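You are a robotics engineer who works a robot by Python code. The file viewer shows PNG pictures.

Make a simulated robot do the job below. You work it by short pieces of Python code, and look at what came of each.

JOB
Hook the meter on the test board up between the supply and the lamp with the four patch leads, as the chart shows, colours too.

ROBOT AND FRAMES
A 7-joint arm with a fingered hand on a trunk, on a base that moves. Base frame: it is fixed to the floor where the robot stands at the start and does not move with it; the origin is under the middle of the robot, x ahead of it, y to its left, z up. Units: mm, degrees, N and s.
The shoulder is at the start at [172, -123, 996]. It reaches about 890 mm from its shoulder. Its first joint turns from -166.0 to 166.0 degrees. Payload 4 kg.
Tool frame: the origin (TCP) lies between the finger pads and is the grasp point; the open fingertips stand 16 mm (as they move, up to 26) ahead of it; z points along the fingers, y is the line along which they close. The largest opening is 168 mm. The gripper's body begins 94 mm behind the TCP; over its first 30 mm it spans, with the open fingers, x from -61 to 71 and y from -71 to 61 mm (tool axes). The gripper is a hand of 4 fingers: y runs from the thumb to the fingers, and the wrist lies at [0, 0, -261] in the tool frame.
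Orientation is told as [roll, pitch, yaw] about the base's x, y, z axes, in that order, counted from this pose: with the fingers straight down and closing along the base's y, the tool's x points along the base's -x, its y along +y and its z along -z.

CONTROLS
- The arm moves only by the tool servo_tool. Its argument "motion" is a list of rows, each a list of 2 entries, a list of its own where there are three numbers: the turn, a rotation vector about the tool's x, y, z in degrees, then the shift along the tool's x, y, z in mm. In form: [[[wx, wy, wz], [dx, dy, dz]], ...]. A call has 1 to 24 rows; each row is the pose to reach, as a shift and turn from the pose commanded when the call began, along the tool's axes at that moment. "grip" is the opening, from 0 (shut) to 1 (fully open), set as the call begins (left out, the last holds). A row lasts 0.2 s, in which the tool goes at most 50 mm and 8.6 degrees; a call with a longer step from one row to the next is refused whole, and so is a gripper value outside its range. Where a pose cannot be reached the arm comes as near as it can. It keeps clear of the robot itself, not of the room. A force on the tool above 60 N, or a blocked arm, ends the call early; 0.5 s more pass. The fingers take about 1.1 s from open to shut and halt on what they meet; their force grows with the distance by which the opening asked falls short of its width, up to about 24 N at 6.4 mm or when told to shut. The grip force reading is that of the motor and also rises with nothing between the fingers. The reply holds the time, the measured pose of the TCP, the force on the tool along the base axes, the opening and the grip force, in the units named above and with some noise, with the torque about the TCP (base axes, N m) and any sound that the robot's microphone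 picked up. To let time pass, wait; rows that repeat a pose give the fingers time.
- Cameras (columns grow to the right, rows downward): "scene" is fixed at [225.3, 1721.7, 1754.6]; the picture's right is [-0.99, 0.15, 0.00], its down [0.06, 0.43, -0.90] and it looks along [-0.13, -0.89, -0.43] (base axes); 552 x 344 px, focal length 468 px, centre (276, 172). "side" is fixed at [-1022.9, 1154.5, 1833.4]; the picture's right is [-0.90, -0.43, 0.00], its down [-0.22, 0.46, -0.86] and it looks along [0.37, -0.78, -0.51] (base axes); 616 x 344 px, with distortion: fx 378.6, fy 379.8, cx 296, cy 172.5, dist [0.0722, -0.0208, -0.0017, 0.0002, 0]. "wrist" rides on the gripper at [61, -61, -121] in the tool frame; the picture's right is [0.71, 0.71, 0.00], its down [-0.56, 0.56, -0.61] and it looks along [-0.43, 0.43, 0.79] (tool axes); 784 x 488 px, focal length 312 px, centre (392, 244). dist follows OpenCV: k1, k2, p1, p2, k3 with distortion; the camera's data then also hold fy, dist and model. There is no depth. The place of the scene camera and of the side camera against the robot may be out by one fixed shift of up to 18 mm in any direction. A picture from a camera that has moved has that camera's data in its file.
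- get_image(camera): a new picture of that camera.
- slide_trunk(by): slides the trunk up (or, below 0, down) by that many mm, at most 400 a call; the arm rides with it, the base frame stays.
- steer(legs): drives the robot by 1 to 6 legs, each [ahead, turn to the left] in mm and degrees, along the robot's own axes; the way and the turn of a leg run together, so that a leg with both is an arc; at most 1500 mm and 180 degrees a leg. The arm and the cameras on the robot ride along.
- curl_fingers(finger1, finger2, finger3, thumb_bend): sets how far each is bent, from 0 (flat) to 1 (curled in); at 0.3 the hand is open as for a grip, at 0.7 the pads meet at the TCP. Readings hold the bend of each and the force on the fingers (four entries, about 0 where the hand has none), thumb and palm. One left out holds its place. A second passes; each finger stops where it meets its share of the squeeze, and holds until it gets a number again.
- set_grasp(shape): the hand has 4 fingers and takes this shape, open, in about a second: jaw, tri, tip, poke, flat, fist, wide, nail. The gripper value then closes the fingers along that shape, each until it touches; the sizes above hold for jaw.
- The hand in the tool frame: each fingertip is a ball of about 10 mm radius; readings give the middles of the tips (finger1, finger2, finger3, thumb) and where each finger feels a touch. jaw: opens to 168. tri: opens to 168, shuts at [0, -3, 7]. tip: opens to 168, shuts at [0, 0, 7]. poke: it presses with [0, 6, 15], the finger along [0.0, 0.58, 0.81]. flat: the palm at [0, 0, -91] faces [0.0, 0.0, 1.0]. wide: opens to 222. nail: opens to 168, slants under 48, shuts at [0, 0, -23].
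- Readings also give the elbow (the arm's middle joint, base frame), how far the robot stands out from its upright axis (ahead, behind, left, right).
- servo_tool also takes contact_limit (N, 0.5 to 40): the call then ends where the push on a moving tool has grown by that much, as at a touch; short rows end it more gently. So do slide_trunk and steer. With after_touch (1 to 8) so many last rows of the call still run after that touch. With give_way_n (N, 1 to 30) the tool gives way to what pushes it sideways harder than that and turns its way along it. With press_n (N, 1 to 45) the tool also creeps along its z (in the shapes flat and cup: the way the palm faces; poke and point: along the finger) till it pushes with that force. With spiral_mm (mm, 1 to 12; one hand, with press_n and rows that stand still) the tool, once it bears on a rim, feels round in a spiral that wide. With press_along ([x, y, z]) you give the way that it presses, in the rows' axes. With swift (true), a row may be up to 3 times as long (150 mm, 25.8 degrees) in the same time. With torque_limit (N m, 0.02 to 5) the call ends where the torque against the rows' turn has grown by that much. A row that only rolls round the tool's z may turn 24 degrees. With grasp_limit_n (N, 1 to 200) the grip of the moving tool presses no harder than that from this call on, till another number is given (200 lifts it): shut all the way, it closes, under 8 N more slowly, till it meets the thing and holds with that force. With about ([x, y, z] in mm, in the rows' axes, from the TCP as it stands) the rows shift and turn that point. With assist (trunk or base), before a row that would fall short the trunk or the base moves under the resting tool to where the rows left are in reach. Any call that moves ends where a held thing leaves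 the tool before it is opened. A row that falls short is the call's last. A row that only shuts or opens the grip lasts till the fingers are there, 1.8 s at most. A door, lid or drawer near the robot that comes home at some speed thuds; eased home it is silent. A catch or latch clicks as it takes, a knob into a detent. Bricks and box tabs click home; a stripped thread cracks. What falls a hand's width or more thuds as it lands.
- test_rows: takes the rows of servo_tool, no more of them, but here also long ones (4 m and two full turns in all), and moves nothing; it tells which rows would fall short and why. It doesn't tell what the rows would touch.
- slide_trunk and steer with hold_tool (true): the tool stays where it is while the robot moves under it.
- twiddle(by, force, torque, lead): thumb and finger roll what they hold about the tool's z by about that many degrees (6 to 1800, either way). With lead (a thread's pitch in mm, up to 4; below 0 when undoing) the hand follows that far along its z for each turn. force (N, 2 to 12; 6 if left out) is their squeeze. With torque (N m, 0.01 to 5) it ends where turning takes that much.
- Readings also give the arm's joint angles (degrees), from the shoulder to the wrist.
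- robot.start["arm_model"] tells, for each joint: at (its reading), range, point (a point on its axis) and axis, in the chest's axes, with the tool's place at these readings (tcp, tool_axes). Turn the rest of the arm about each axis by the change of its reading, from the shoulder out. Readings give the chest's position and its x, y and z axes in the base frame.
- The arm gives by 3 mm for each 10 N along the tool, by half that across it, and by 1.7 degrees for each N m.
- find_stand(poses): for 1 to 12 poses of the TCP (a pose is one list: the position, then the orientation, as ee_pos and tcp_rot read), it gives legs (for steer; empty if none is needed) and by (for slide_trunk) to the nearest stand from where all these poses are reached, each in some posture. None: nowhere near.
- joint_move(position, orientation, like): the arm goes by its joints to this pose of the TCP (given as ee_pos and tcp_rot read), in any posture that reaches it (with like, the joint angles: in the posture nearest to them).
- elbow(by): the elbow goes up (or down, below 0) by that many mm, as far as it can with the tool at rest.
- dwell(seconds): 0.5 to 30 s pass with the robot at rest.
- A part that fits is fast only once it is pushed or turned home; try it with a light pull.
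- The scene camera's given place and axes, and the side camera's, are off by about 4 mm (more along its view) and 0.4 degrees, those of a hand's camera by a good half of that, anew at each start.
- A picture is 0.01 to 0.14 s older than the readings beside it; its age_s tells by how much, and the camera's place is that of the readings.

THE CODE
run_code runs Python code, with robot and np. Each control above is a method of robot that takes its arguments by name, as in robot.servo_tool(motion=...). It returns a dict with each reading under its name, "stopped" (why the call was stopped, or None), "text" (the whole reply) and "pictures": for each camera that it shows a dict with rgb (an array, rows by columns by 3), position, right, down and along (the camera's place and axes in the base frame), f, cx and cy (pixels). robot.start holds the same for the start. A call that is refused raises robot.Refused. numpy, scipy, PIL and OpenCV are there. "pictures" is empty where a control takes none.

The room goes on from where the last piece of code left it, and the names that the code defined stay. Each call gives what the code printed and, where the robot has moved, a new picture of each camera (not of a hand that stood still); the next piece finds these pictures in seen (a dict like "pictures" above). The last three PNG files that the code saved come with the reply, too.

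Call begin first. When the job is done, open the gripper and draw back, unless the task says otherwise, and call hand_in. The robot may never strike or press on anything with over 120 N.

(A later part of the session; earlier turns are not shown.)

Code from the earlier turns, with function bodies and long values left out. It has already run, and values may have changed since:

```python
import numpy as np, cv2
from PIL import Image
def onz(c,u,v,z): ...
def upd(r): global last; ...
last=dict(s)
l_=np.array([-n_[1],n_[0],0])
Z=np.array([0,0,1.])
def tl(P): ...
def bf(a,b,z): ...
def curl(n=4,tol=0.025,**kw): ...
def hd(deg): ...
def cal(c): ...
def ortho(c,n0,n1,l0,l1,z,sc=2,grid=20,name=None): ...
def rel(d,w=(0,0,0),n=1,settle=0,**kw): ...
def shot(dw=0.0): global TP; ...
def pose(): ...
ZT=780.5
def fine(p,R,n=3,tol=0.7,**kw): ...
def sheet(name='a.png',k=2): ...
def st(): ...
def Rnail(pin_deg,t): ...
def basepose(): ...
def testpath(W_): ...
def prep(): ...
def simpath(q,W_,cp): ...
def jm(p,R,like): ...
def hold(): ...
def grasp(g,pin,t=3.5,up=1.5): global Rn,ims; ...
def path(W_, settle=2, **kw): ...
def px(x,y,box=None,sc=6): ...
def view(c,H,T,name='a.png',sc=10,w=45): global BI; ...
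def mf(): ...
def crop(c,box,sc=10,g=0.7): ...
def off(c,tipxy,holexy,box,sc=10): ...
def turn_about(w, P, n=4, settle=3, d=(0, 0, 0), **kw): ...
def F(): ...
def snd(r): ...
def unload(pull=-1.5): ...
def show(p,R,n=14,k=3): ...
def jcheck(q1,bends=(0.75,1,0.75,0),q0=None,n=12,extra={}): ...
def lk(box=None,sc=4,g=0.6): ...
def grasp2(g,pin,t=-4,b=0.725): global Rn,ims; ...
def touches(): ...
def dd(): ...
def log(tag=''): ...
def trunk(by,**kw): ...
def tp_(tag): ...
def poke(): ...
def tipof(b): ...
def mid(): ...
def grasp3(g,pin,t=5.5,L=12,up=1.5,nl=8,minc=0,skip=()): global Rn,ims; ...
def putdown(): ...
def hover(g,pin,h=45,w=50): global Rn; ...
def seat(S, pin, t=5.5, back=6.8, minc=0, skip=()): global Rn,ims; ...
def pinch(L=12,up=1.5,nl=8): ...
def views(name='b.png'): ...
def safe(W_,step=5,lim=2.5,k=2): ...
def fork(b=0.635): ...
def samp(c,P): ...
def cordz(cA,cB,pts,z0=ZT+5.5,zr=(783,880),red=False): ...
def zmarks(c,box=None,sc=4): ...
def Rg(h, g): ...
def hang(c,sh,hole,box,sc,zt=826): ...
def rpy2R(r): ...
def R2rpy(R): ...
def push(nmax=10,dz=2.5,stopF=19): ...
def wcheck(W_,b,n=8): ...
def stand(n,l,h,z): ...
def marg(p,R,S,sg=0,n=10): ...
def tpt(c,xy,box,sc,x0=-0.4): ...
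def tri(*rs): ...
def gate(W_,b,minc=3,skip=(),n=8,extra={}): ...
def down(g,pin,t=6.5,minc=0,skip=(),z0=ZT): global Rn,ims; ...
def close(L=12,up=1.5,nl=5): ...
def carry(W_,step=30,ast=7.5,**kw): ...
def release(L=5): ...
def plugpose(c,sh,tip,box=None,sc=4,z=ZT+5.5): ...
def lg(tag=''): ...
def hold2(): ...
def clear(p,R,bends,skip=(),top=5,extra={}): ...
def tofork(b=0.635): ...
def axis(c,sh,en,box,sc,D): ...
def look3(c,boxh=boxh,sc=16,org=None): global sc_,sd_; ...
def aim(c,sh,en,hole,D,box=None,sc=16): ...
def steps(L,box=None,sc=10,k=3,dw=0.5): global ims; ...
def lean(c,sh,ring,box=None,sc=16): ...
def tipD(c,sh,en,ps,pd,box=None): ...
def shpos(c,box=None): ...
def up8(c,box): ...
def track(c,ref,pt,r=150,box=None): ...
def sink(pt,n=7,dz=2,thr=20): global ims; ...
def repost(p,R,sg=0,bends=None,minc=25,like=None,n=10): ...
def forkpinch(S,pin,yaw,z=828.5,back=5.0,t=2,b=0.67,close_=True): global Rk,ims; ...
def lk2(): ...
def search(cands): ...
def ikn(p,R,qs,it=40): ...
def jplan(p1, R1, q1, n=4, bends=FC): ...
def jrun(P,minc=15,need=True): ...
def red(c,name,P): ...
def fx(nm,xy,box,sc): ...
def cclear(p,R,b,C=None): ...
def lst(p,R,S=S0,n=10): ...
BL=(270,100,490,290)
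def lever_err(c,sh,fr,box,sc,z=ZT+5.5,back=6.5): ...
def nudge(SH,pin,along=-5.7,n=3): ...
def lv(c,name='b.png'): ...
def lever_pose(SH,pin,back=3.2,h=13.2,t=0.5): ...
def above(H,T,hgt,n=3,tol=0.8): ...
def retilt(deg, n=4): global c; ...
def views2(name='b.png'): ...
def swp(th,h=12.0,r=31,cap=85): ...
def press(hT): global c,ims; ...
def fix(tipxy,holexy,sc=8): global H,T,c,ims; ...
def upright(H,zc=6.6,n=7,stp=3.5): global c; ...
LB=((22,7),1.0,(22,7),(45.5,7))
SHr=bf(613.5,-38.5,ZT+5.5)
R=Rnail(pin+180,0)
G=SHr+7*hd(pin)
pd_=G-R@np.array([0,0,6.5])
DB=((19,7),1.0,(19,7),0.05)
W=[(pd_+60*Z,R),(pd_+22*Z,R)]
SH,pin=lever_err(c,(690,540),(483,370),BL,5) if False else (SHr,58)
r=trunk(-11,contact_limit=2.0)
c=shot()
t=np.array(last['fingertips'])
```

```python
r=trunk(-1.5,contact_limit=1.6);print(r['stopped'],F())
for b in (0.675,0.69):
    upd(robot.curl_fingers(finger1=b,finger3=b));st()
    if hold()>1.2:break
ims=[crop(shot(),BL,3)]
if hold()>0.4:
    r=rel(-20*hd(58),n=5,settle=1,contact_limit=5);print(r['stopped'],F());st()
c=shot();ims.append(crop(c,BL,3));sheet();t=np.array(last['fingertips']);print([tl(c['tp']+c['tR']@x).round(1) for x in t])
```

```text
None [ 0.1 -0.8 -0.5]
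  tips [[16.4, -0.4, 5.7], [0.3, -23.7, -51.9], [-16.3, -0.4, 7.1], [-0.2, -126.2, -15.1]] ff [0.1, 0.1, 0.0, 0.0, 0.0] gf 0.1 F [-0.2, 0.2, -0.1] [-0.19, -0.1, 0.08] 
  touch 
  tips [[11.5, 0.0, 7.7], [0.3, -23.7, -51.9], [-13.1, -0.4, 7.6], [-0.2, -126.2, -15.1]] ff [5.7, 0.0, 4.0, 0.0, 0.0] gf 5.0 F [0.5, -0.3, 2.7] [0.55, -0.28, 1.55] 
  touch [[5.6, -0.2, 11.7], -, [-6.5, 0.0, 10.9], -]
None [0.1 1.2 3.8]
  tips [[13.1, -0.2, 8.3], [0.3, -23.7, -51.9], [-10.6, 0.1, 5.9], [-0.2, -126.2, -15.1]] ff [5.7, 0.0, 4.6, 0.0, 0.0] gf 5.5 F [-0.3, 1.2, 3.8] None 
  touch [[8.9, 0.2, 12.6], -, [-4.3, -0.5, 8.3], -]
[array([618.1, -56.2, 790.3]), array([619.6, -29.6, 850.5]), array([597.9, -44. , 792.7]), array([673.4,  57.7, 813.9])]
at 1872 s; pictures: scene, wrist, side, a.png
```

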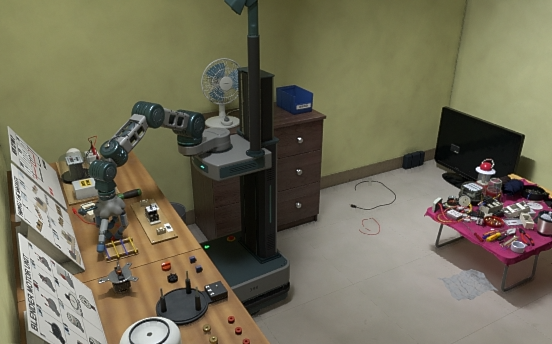

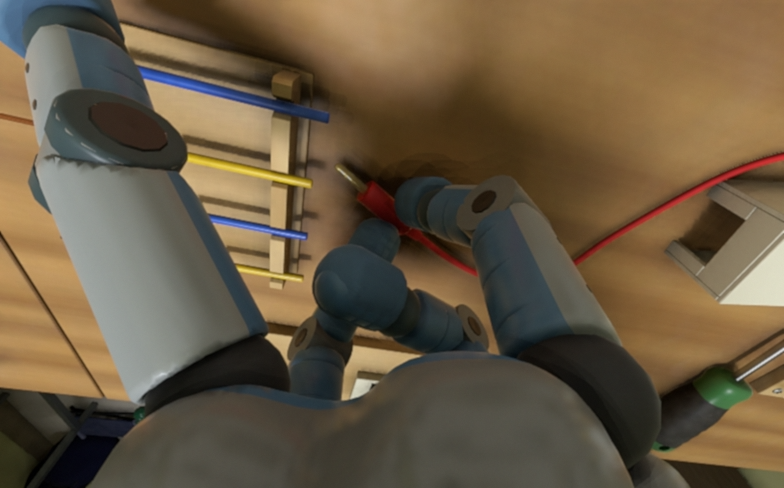

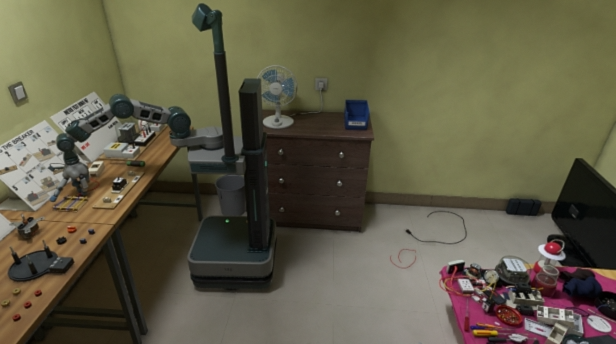

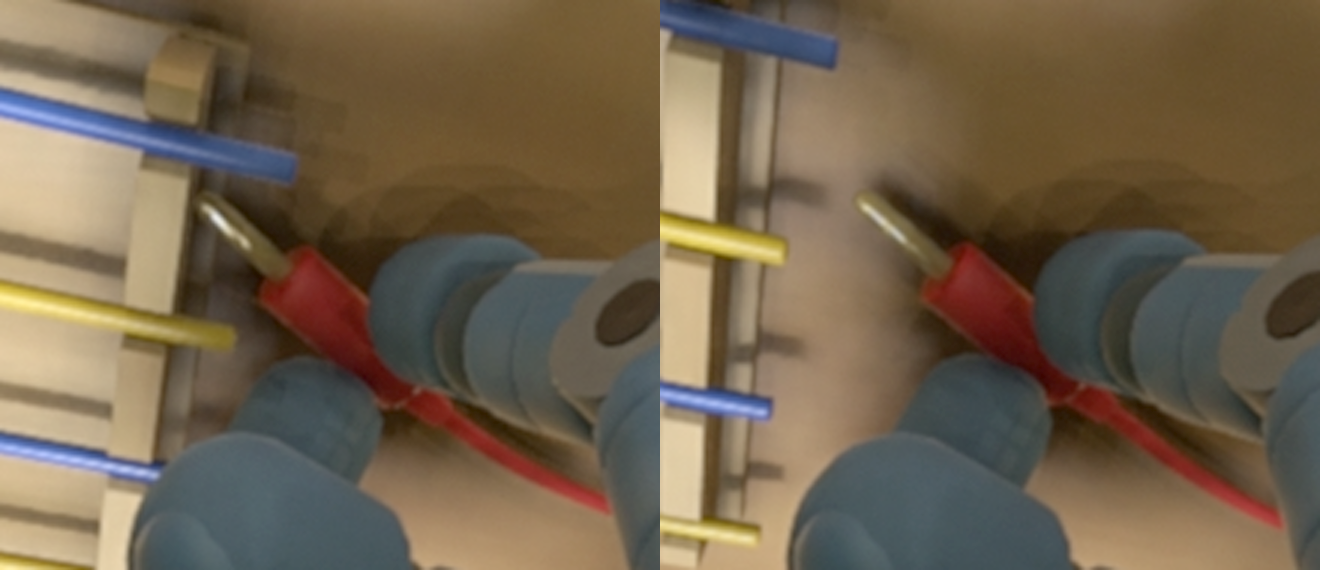

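```python
r=rel(-22*l_+0.7*Z,n=6,settle=1,contact_limit=5);print(r['stopped'],F());st()
c=shot();t=np.array(last['fingertips']);print([tl(c['tp']+c['tR']@x).round(1) for x in t])
upd(robot.curl_fingers(finger1=0.675,finger3=0.675));curl(finger1=0.645,finger3=0.645)
r=trunk(30);c=shot()
curl(thumb_bend=0.53);curl(thumb_bend=0.53)
c=shot();Image.fromarray(crop(c,BL,5)).save('a.png');ortho(c,520,760,-360,20,ZT+3,sc=3,name='b.png');
```

```text
None [ 1.1 -0.8  2.3]
  tips [[10.9, 0.8, 7.9], [0.3, -23.7, -51.9], [-11.9, -0.2, 5.6], [-0.2, -126.2, -15.1]] ff [3.7, 0.0, 1.7, 0.0, 0.0] gf 2.7 F [1.3, -0.4, 2.3] None 
  touch [[4.4, -0.2, 9.7], -, [-4.7, -0.5, 10.5], -]
[array([616.9, -76.4, 791.7]), array([620.7, -50.1, 851.6]), array([598. , -63.5, 794. ]), array([674.6,  37.2, 815. ])]
fingers gap 115.0 bend [0.64, 1.0, 0.64, 0.0] tips [[21.7, 0.2, 5.8], [0.3, -23.7, -51.9], [-22.3, 0.5, 7.3], [-0.2, -126.2, -15.1]] gf 0.1 [0.0, 0.0, 0.0, 0.1, 0.1, 0.0]
fingers gap 35.0 bend [0.64, 1.0, 0.64, 0.53] tips [[21.7, 0.2, 5.8], [0.3, -23.7, -51.9], [-22.3, 0.5, 7.3], [-0.2, -45.0, 6.5]] gf 0.0 [0.1, 0.0, 0.1, 0.0, 0.1, 0.0]
fingers gap 35.0 bend [0.64, 1.0, 0.64, 0.53] tips [[21.7, 0.2, 5.8], [0.3, -23.7, -51.9], [-22.3, 0.5, 7.3], [-0.2, -45.0, 6.5]] gf 0.0 [0.0, 0.0, 0.0, 0.0, 0.0, 0.1]
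at 1880 s; pictures: scene, wrist, side, a.png, b.png
```

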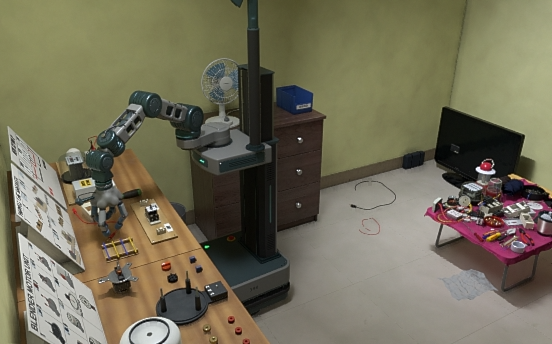

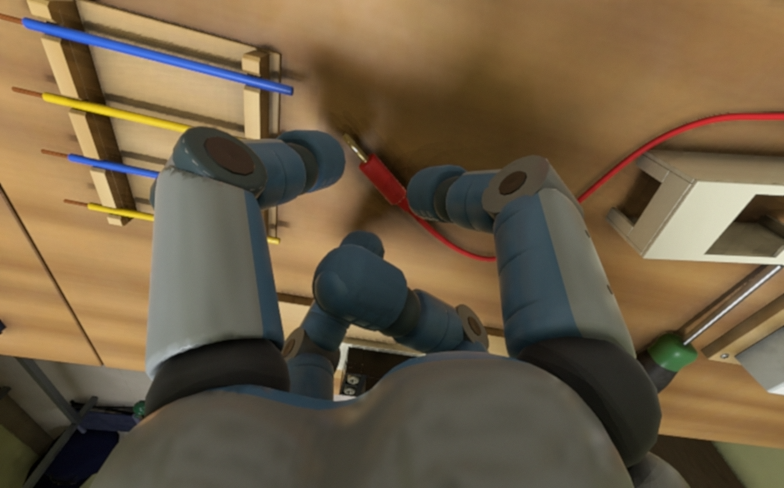

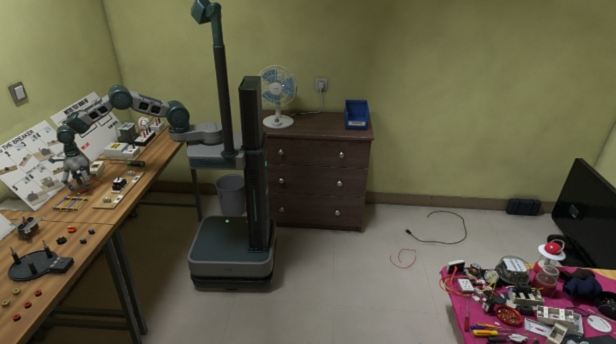

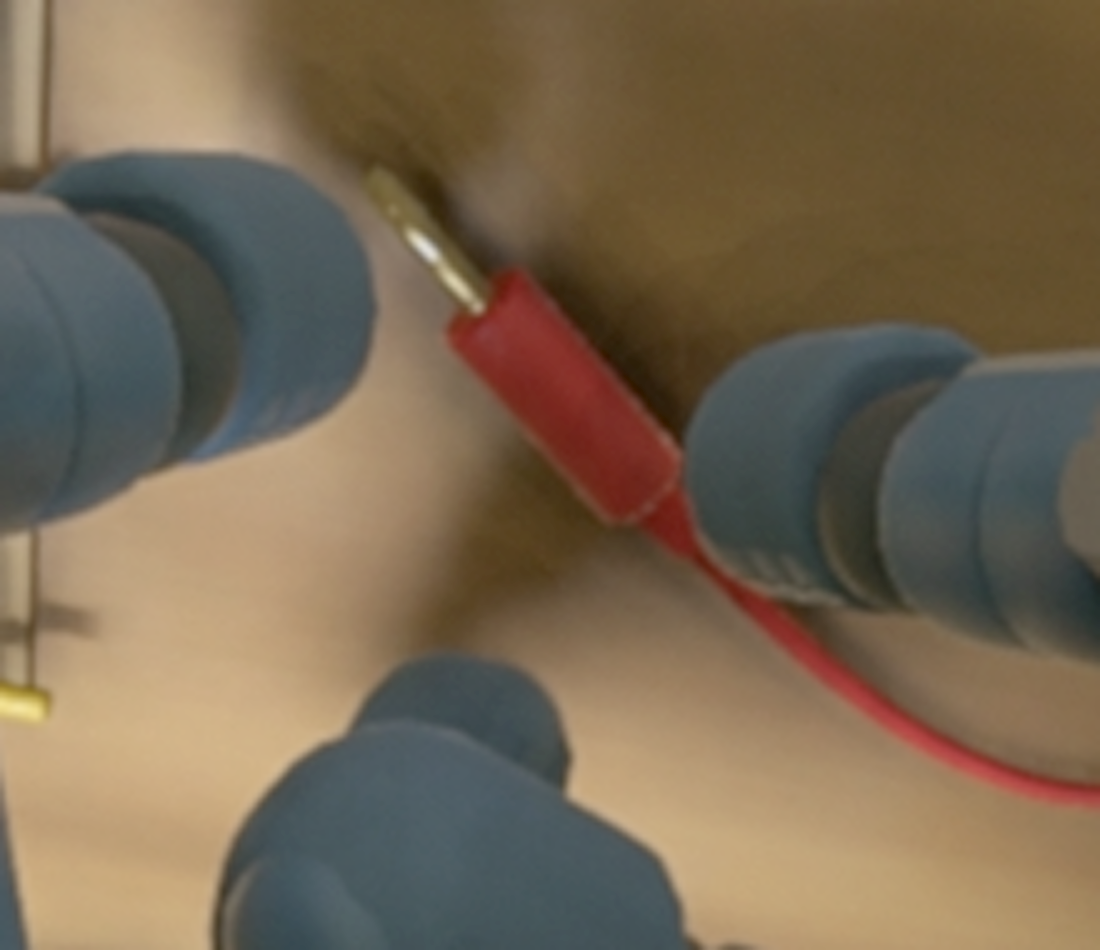

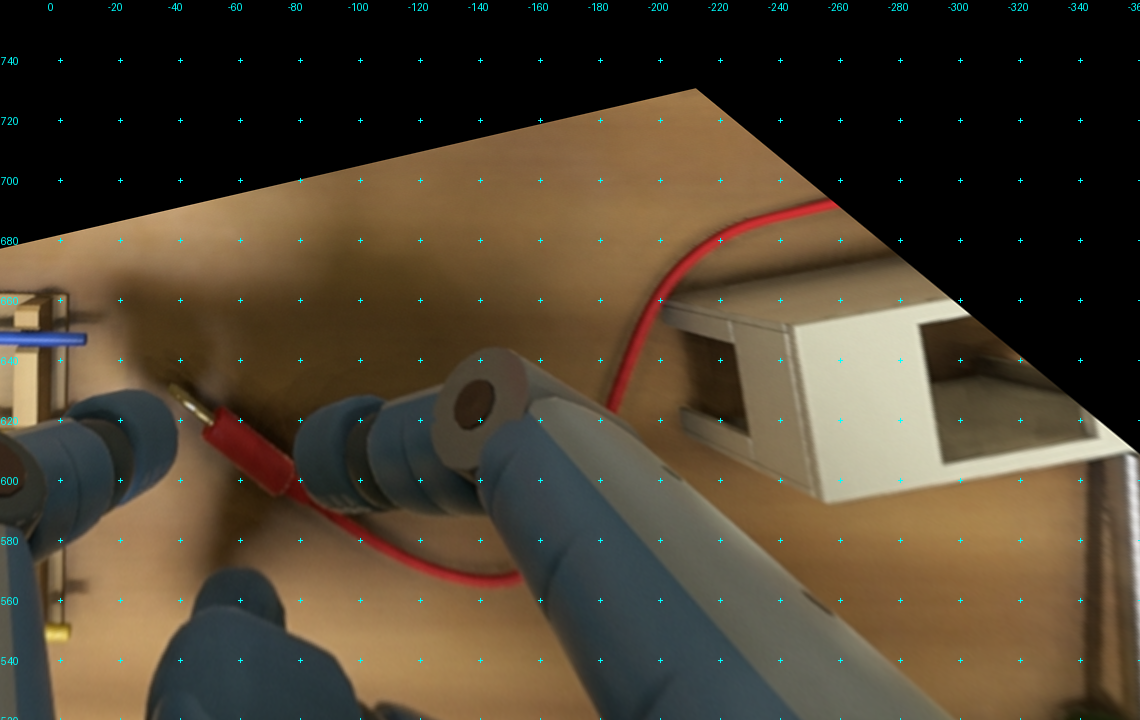

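```python
SH,pin=lever_err(c,(645,487),(488,307),BL,5)
pl,Rl=lever_pose(SH,pin,back=3.5,t=1.3)
print(clear(pl,Rl,LB));print(testpath([(pl+10*Z,Rl)]))
c=path([(pl+14*Z,Rl)]);c=fine(pl+10*Z,Rl)
Image.fromarray(crop(c,BL,5)).save('a.png')
```

```text
shoulder [601.9 -74.4 786. ] heading 51.1 len 29.1 hand heading 58.1
fork along 5.5 across -1.5 h 42.0 | thumb from face 20.5 across 4.0 h 42.1
[(3.0, 'table', 'f1tip'), (3.0, 'table', 'f3tip'), (4.0, 'table', 'f4tip'), (22.2, 'rack', 'f4dist0.4'), (67.0, 'brkboard', 'f3dist0.8')]
every row is in reach
at [599.69 -75.97 813.86] err [ 0.11  1.29 -0.13] 0.3 q [-19. -10.  53.  77.  -1.  49. 161.] hold 0.0 chest 1102.7
at [597.89 -77.86 809.12] err [-1.69 -0.61 -0.88] F [0.6, -0.2, -0.2] q [-19. -10.  54.  77.  -1.  48. 161.] 
at 1883 s; pictures: scene, wrist, side, a.png
```

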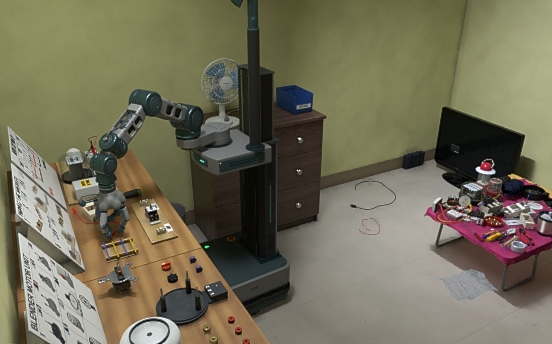

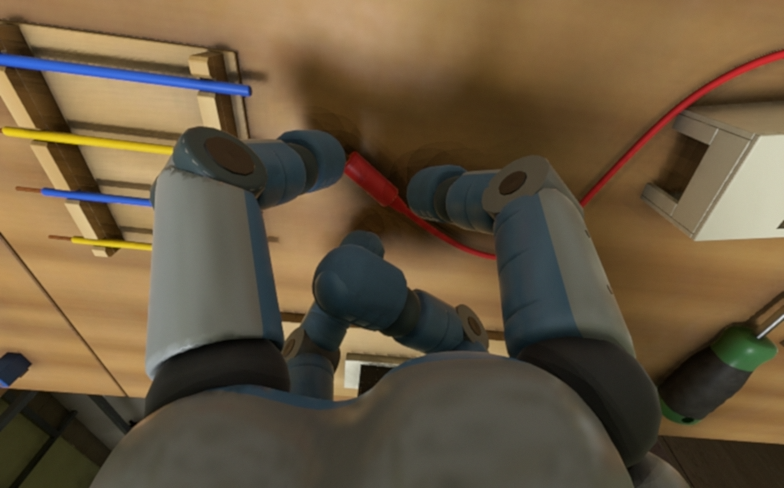

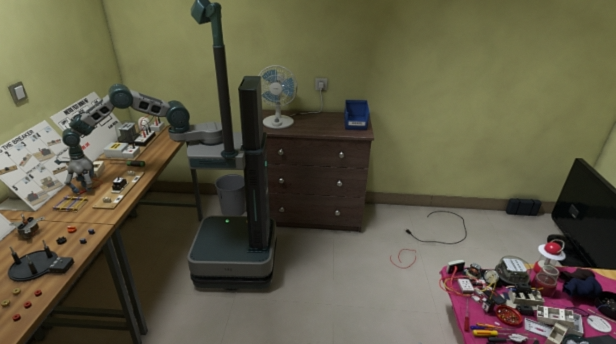

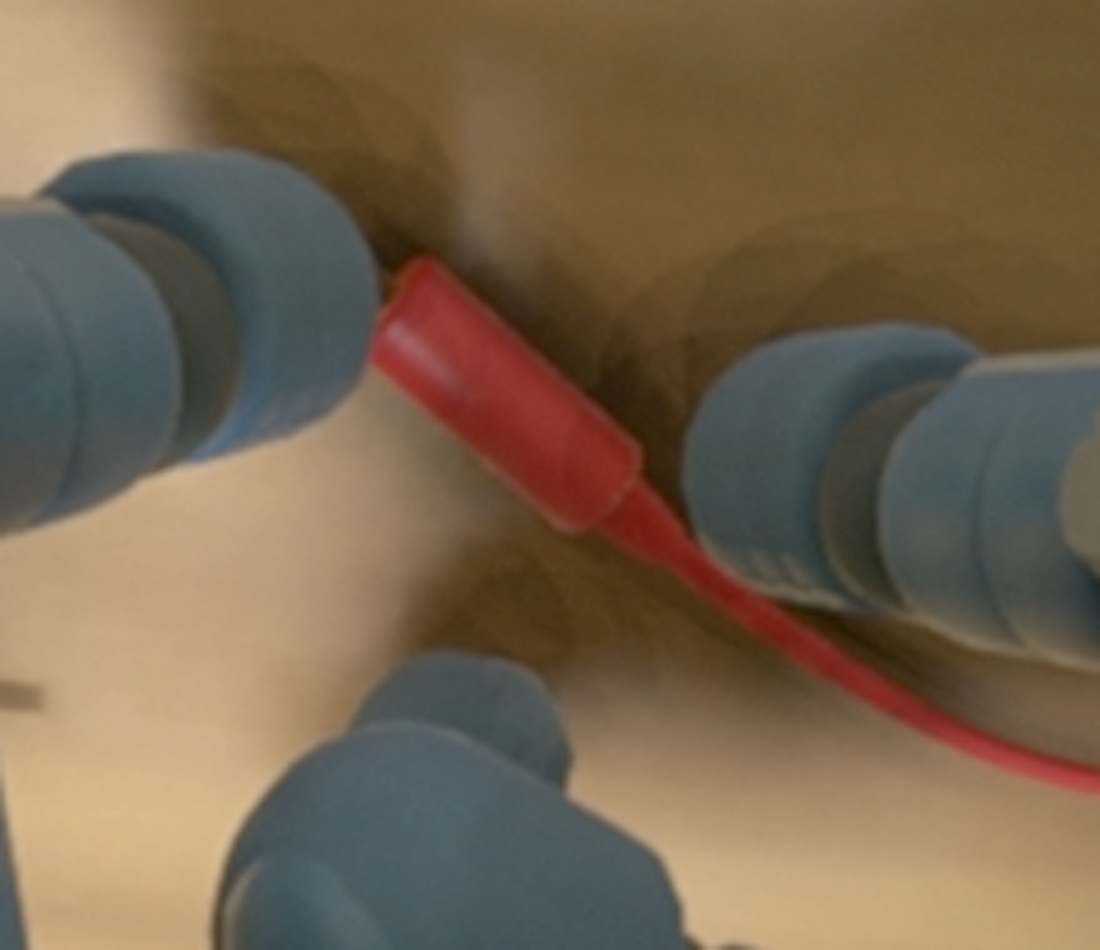

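```python
SH,pin=lever_err(c,(606,495),(400,308),BL,5)
hT=nudge(SH,pin,along=-3.5,n=4);print(last['chest position'])
press(hT)
```

```text
shoulder [602.4 -74.7 786. ] heading 50.3 len 29.2 hand heading 51.0
fork along -5.5 across 1.7 h 22.1 | thumb from face 9.8 across 2.2 h 23.0
  err along 2.0 across -2.2 h 23.0
  err along 1.2 across 1.4 h 23.0
  err along -1.6 across -1.2 h 23.3
  err along 0.8 across -0.2 h 23.7
[122.5, -377.1, 1102.7]
thumb h 16.5 fork h 15.5 None [-0.1  0.6  0.9] [0.1, 0.0, 0.0, 0.0, 0.3] [ -0.2 -45.    6.5]
thumb h 16.4 fork h 15.3 None [1.  0.7 1.5] [0.1, 0.1, 0.0, 0.0, 0.9] [ -0.2 -45.    6.5]
at 1887 s; pictures: scene, wrist, side, a.png, b.png
```

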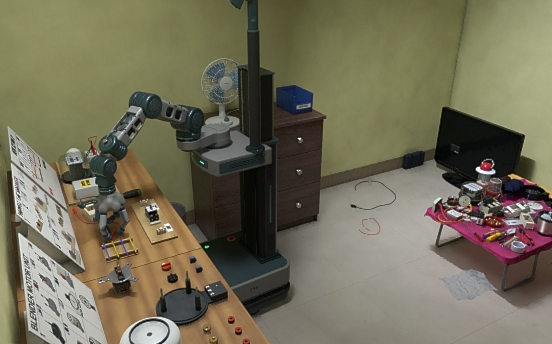

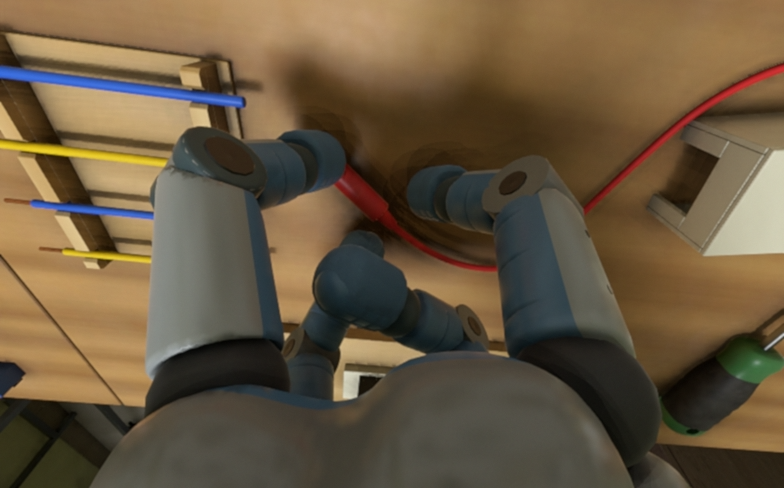

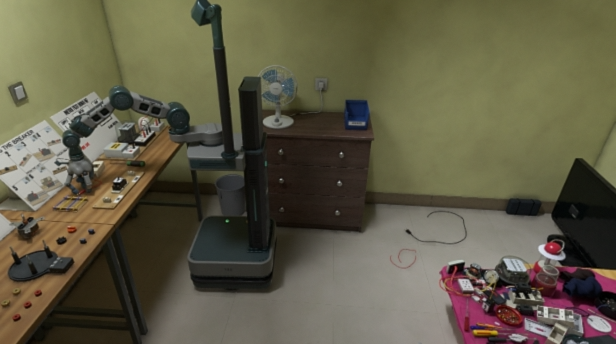

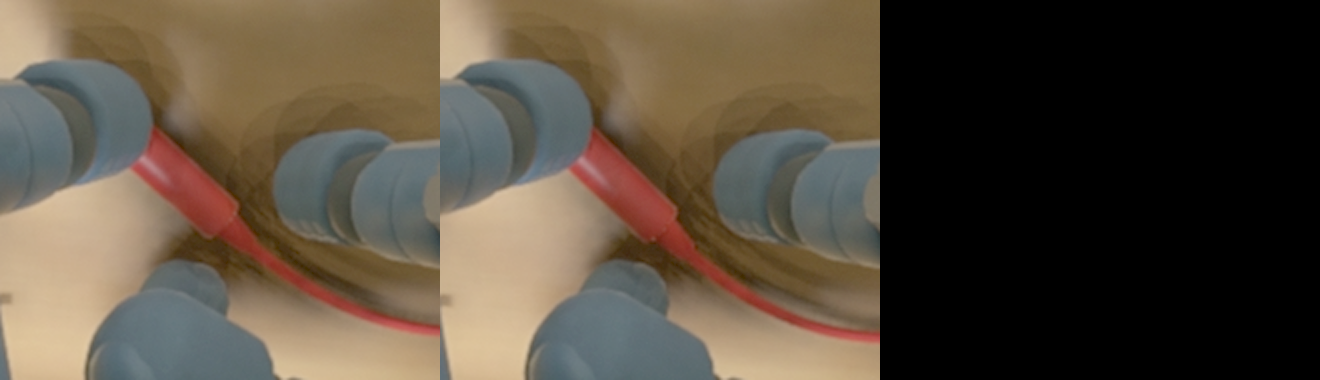

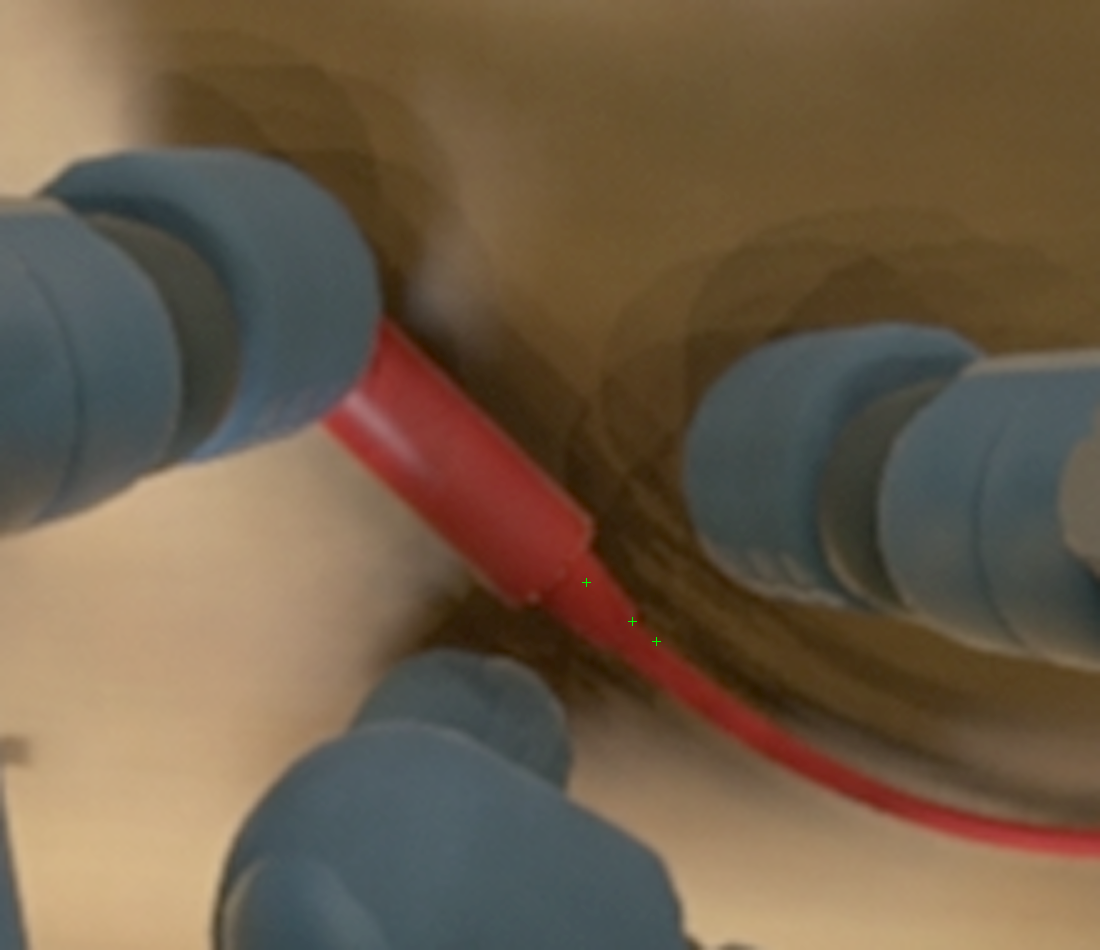

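```python
c=shot();cc=cal(c);t=np.array(last['fingertips']);print([tl(c['tp']+c['tR']@x).round(1) for x in t]);st()
for h in (5.5,8,11,14):
    P=onz(cc,*px(556,558,BL,5),ZT+h);print(h,tl(P).round(1),(c['tR'].T@(P-c['tp'])).round(1))
print(tl(SH))
Image.fromarray(crop(c,BL,5)).save('a.png')
```

```text
[array([616.6, -90.7, 796.5]), array([614.4, -59.7, 854.8]), array([582.3, -63.2, 795.2]), array([628.1, -41.8, 796.9])]
  tips [[21.7, 0.2, 5.8], [0.3, -23.7, -51.9], [-22.3, 0.5, 7.3], [-0.2, -45.0, 6.5]] ff [0.1, 0.1, 0.0, 0.0, 0.9] gf 0.5 F [0.7, 1.0, 1.5] None 
  touch [-, -, -, [-2.1, -43.6, 14.7]]
5.5 [600.2 -68.7 786. ] [-4.8 -6.3 16.6]
8 [601.7 -68.7 788.5] [-3.7 -7.4 14.1]
11 [603.6 -68.7 791.5] [-2.3 -8.6 11.1]
14 [605.4 -68.7 794.5] [-0.9 -9.8  8.1]
[602.36 -74.65 786.  ]
at 1887 s; pictures: a.png
```

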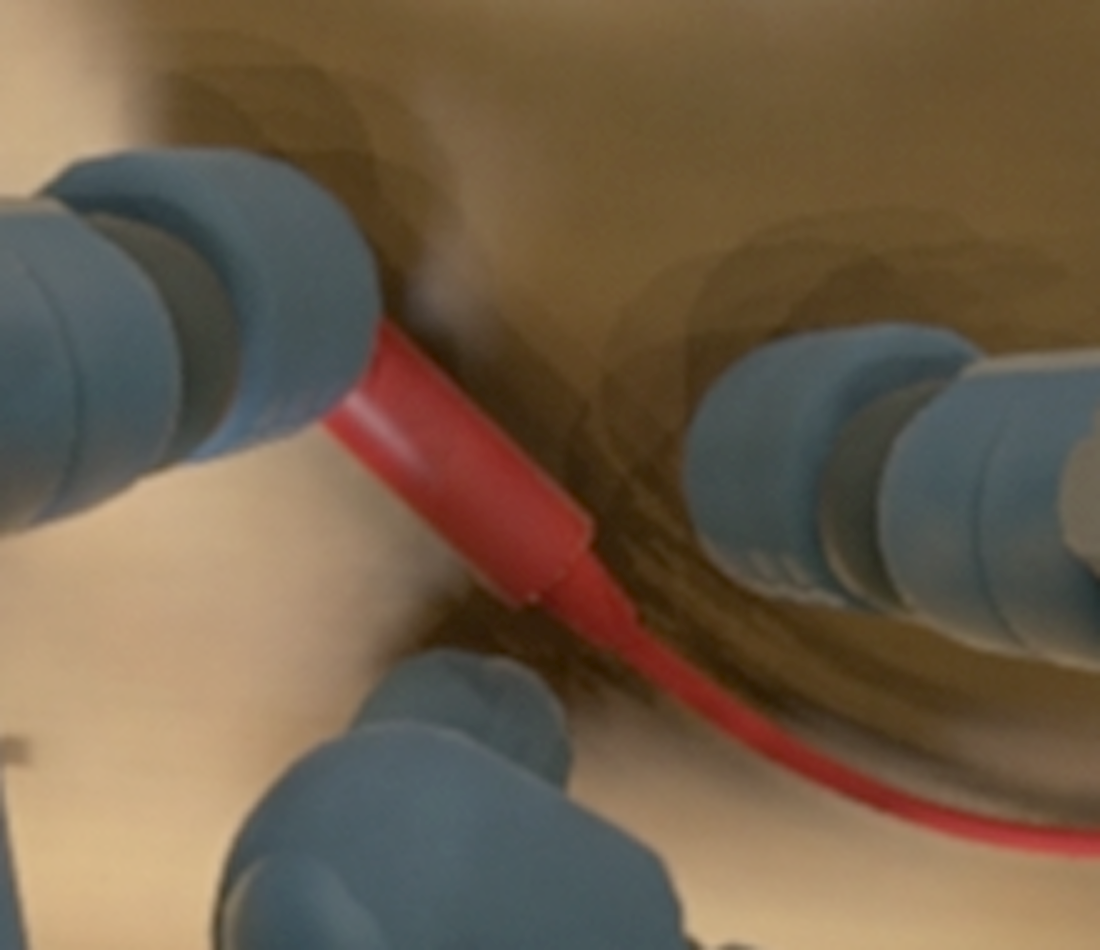

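```python
trunk(7);c=shot(0.5);Image.fromarray(crop(c,BL,5)).save('a.png');print(last['chest position'])
```

```text
[122.8, -375.6, 1099.9]
at 1889 s; pictures: scene, wrist, side, a.png
```

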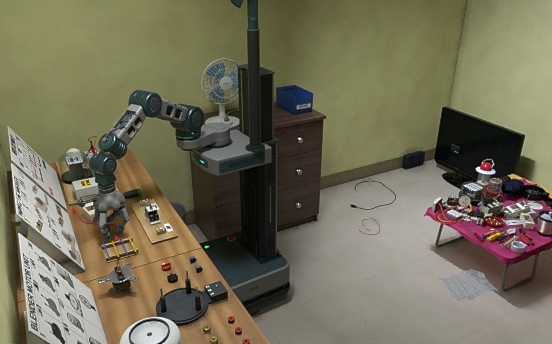

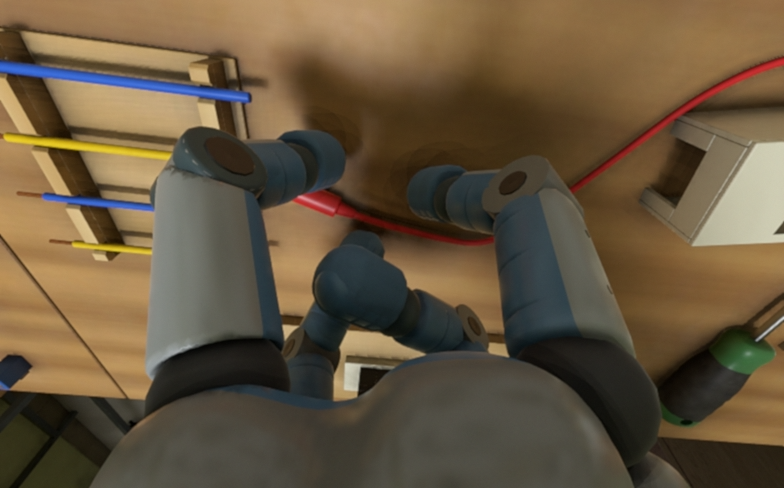

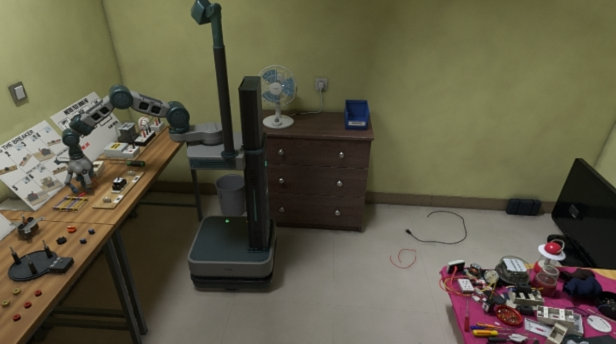

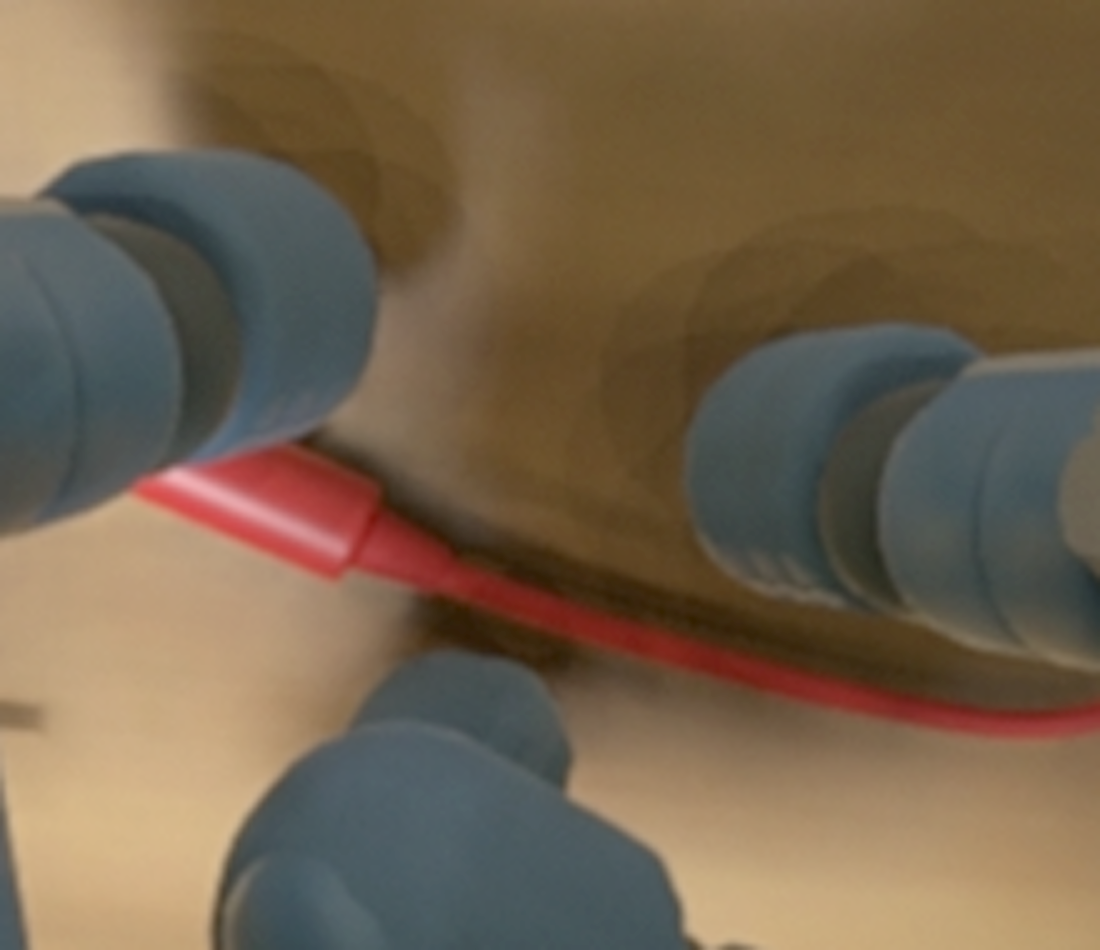

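```python
p,R=pose();c=path([(p+25*Z,R),(bf(585,-55,860),Rnail(-108,0))])
Image.fromarray(crop(c,BL,5)).save('a.png');ortho(c,520,720,-260,40,ZT+5.5,sc=4,name='b.png');
```

```text
at [584.13 -55.93 859.09] err [-0.87 -0.93 -0.91] 0.2 q [-20. -13.  48.  75.   0.  57. 143.] hold 0.0 chest 1099.9
at 1891 s; pictures: scene, wrist, side, a.png, b.png
```

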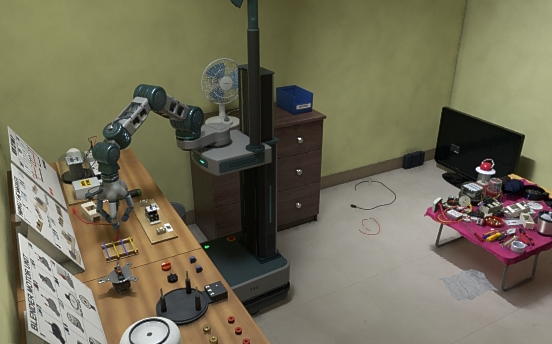

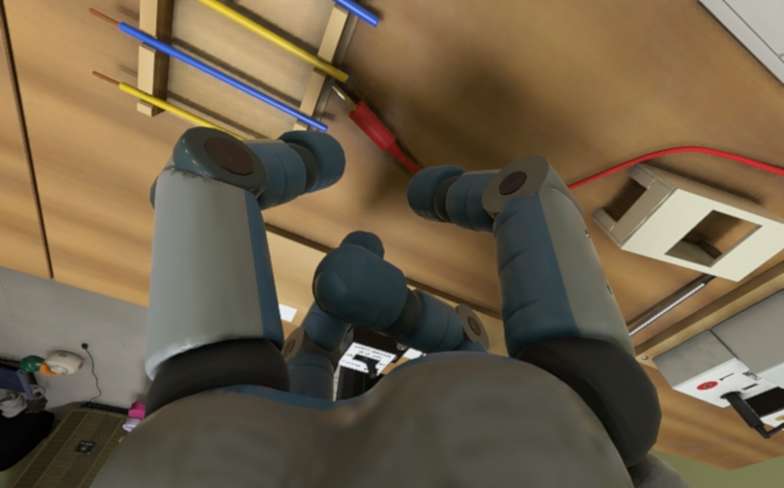

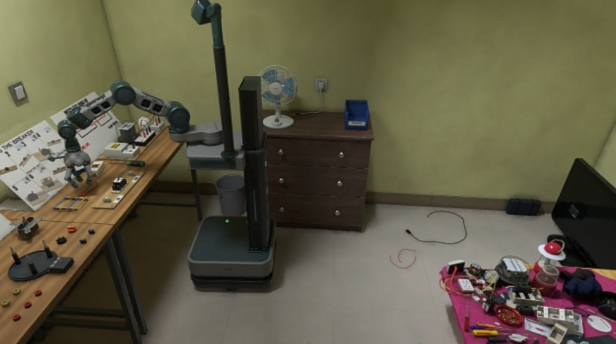

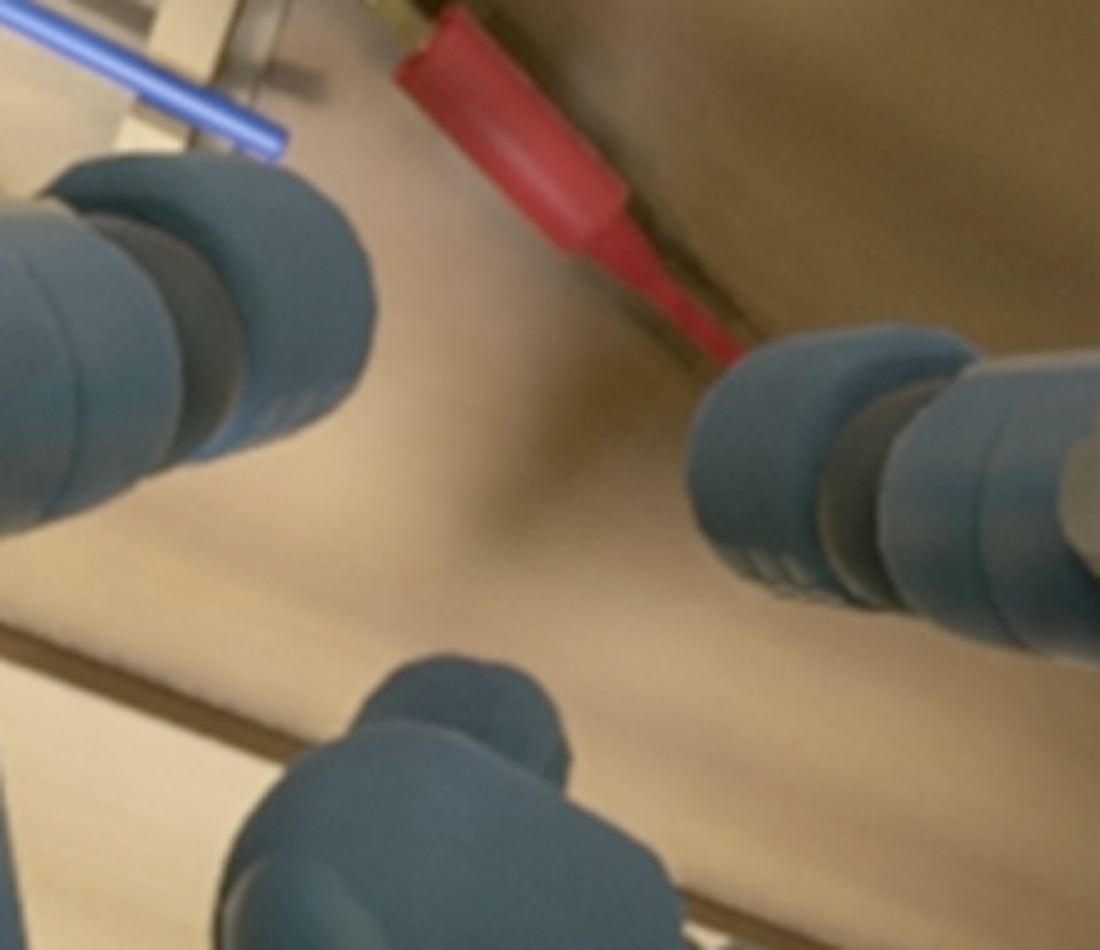

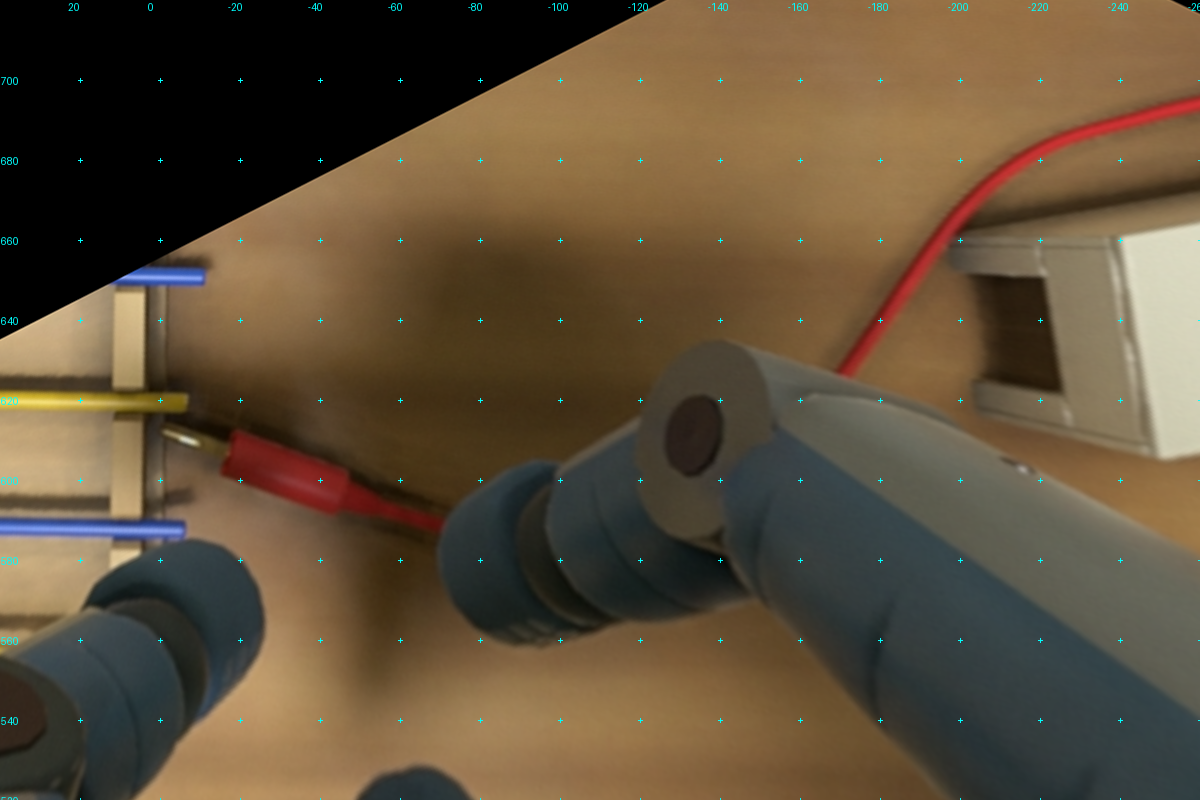

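```python
for n,l,h in((560,-72,100),(565,-72,97),(570,-70,92)):
    pl,Rl=lever_pose(bf(n,l,ZT+5.5),h,back=3.5,t=1.3);print(n,l,h,clear(pl,Rl,LB,skip=('table',),top=4))
SHr=bf(597.7,-45.5,ZT+5.5);pin=71.5
def dpose(S,h,hh=12,al=8):
    R=Rnail(h+180,0);G=S+al*hd(h);G[2]=ZT+hh;return G-R@np.array([0,0,6.5]),R
DB=((19,7),1.0,(19,7),(126,-15))
for S,h in((SHr,pin),(bf(590,-60,0),76),(bf(575,-68,0),87),(bf(563,-72,0),97)):
    print(clear(*dpose(S,h),DB,skip=('table',),top=3))
curl(thumb_bend=0.0);curl(thumb_bend=0.0,finger1=0.655,finger3=0.655)
pd_,R=dpose(SHr,pin);W=[(pd_+22*Z,R)];gate(W,DB,3);c=path(W);c=fine(pd_+14*Z,R)
Image.fromarray(crop(c,BL,5)).save('a.png')
```

```text
560 -72 100 [(11.0, 'rack', 'f4dist0.2'), (18.7, 'brk', 'f3dist1.0'), (28.2, 'brkboard', 'f3dist0.4'), (57.1, 'clip2', 'f3dist0.8')]
565 -72 97 [(10.6, 'rack', 'f4dist0.2'), (23.0, 'brk', 'f3dist1.0'), (31.8, 'brkboard', 'f3dist0.4'), (58.2, 'clip2', 'f3dist1.0')]
570 -70 92 [(8.4, 'rack', 'f4dist0.2'), (27.9, 'brk', 'f3dist1.0'), (35.5, 'brkboard', 'f3dist0.4'), (56.6, 'clip2', 'f3dist1.0')]
[(4.0, 'rack', 'f4tip'), (62.3, 'brkboard', 'f3dist0.8'), (73.0, 'clip2', 'f3dist1.0')]
[(4.0, 'rack', 'f4tip'), (54.8, 'brkboard', 'f3dist0.8'), (64.5, 'clip2', 'f3dist1.0')]
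[(4.0, 'rack', 'f4tip'), (40.8, 'brkboard', 'f3dist0.6'), (41.7, 'brk', 'f3dist1.0')]
[(5.0, 'rack', 'f4tip'), (24.3, 'brk', 'f3dist1.0'), (30.5, 'brkboard', 'f3dist0.4')]
fingers gap 105.2 bend [0.64, 1.0, 0.64, 0.04] tips [[21.7, 0.2, 5.8], [0.3, -23.7, -51.9], [-22.3, 0.5, 7.3], [0.9, -116.6, -9.5]] gf 0.0 [0.1, 0.0, 0.0, 0.1, 0.1, 0.0]
fingers gap 114.5 bend [0.65, 1.0, 0.65, 0.0] tips [[20.8, 0.2, 5.6], [0.3, -23.7, -51.9], [-19.8, 0.0, 7.2], [-0.2, -126.0, -15.4]] gf 0.0 [0.1, 0.1, 0.0, 0.0, 0.1, 0.0]
(20.3, 'rack', 'f3tip') every row is in reach
at [599.67 -36.06 819.65] err [-0.57  1.85 -1.35] 0.3 q [-22. -11.  58.  65.  -0.  56. 144.] hold 0.0 chest 1100.0
at [601.92 -37.6  813.34] err [1.68 0.31 0.34] F [-1.0, -0.3, 0.2] q [-22. -10.  59.  64.  -0.  57. 144.]
at 1898 s; pictures: scene, wrist, side, a.png
```

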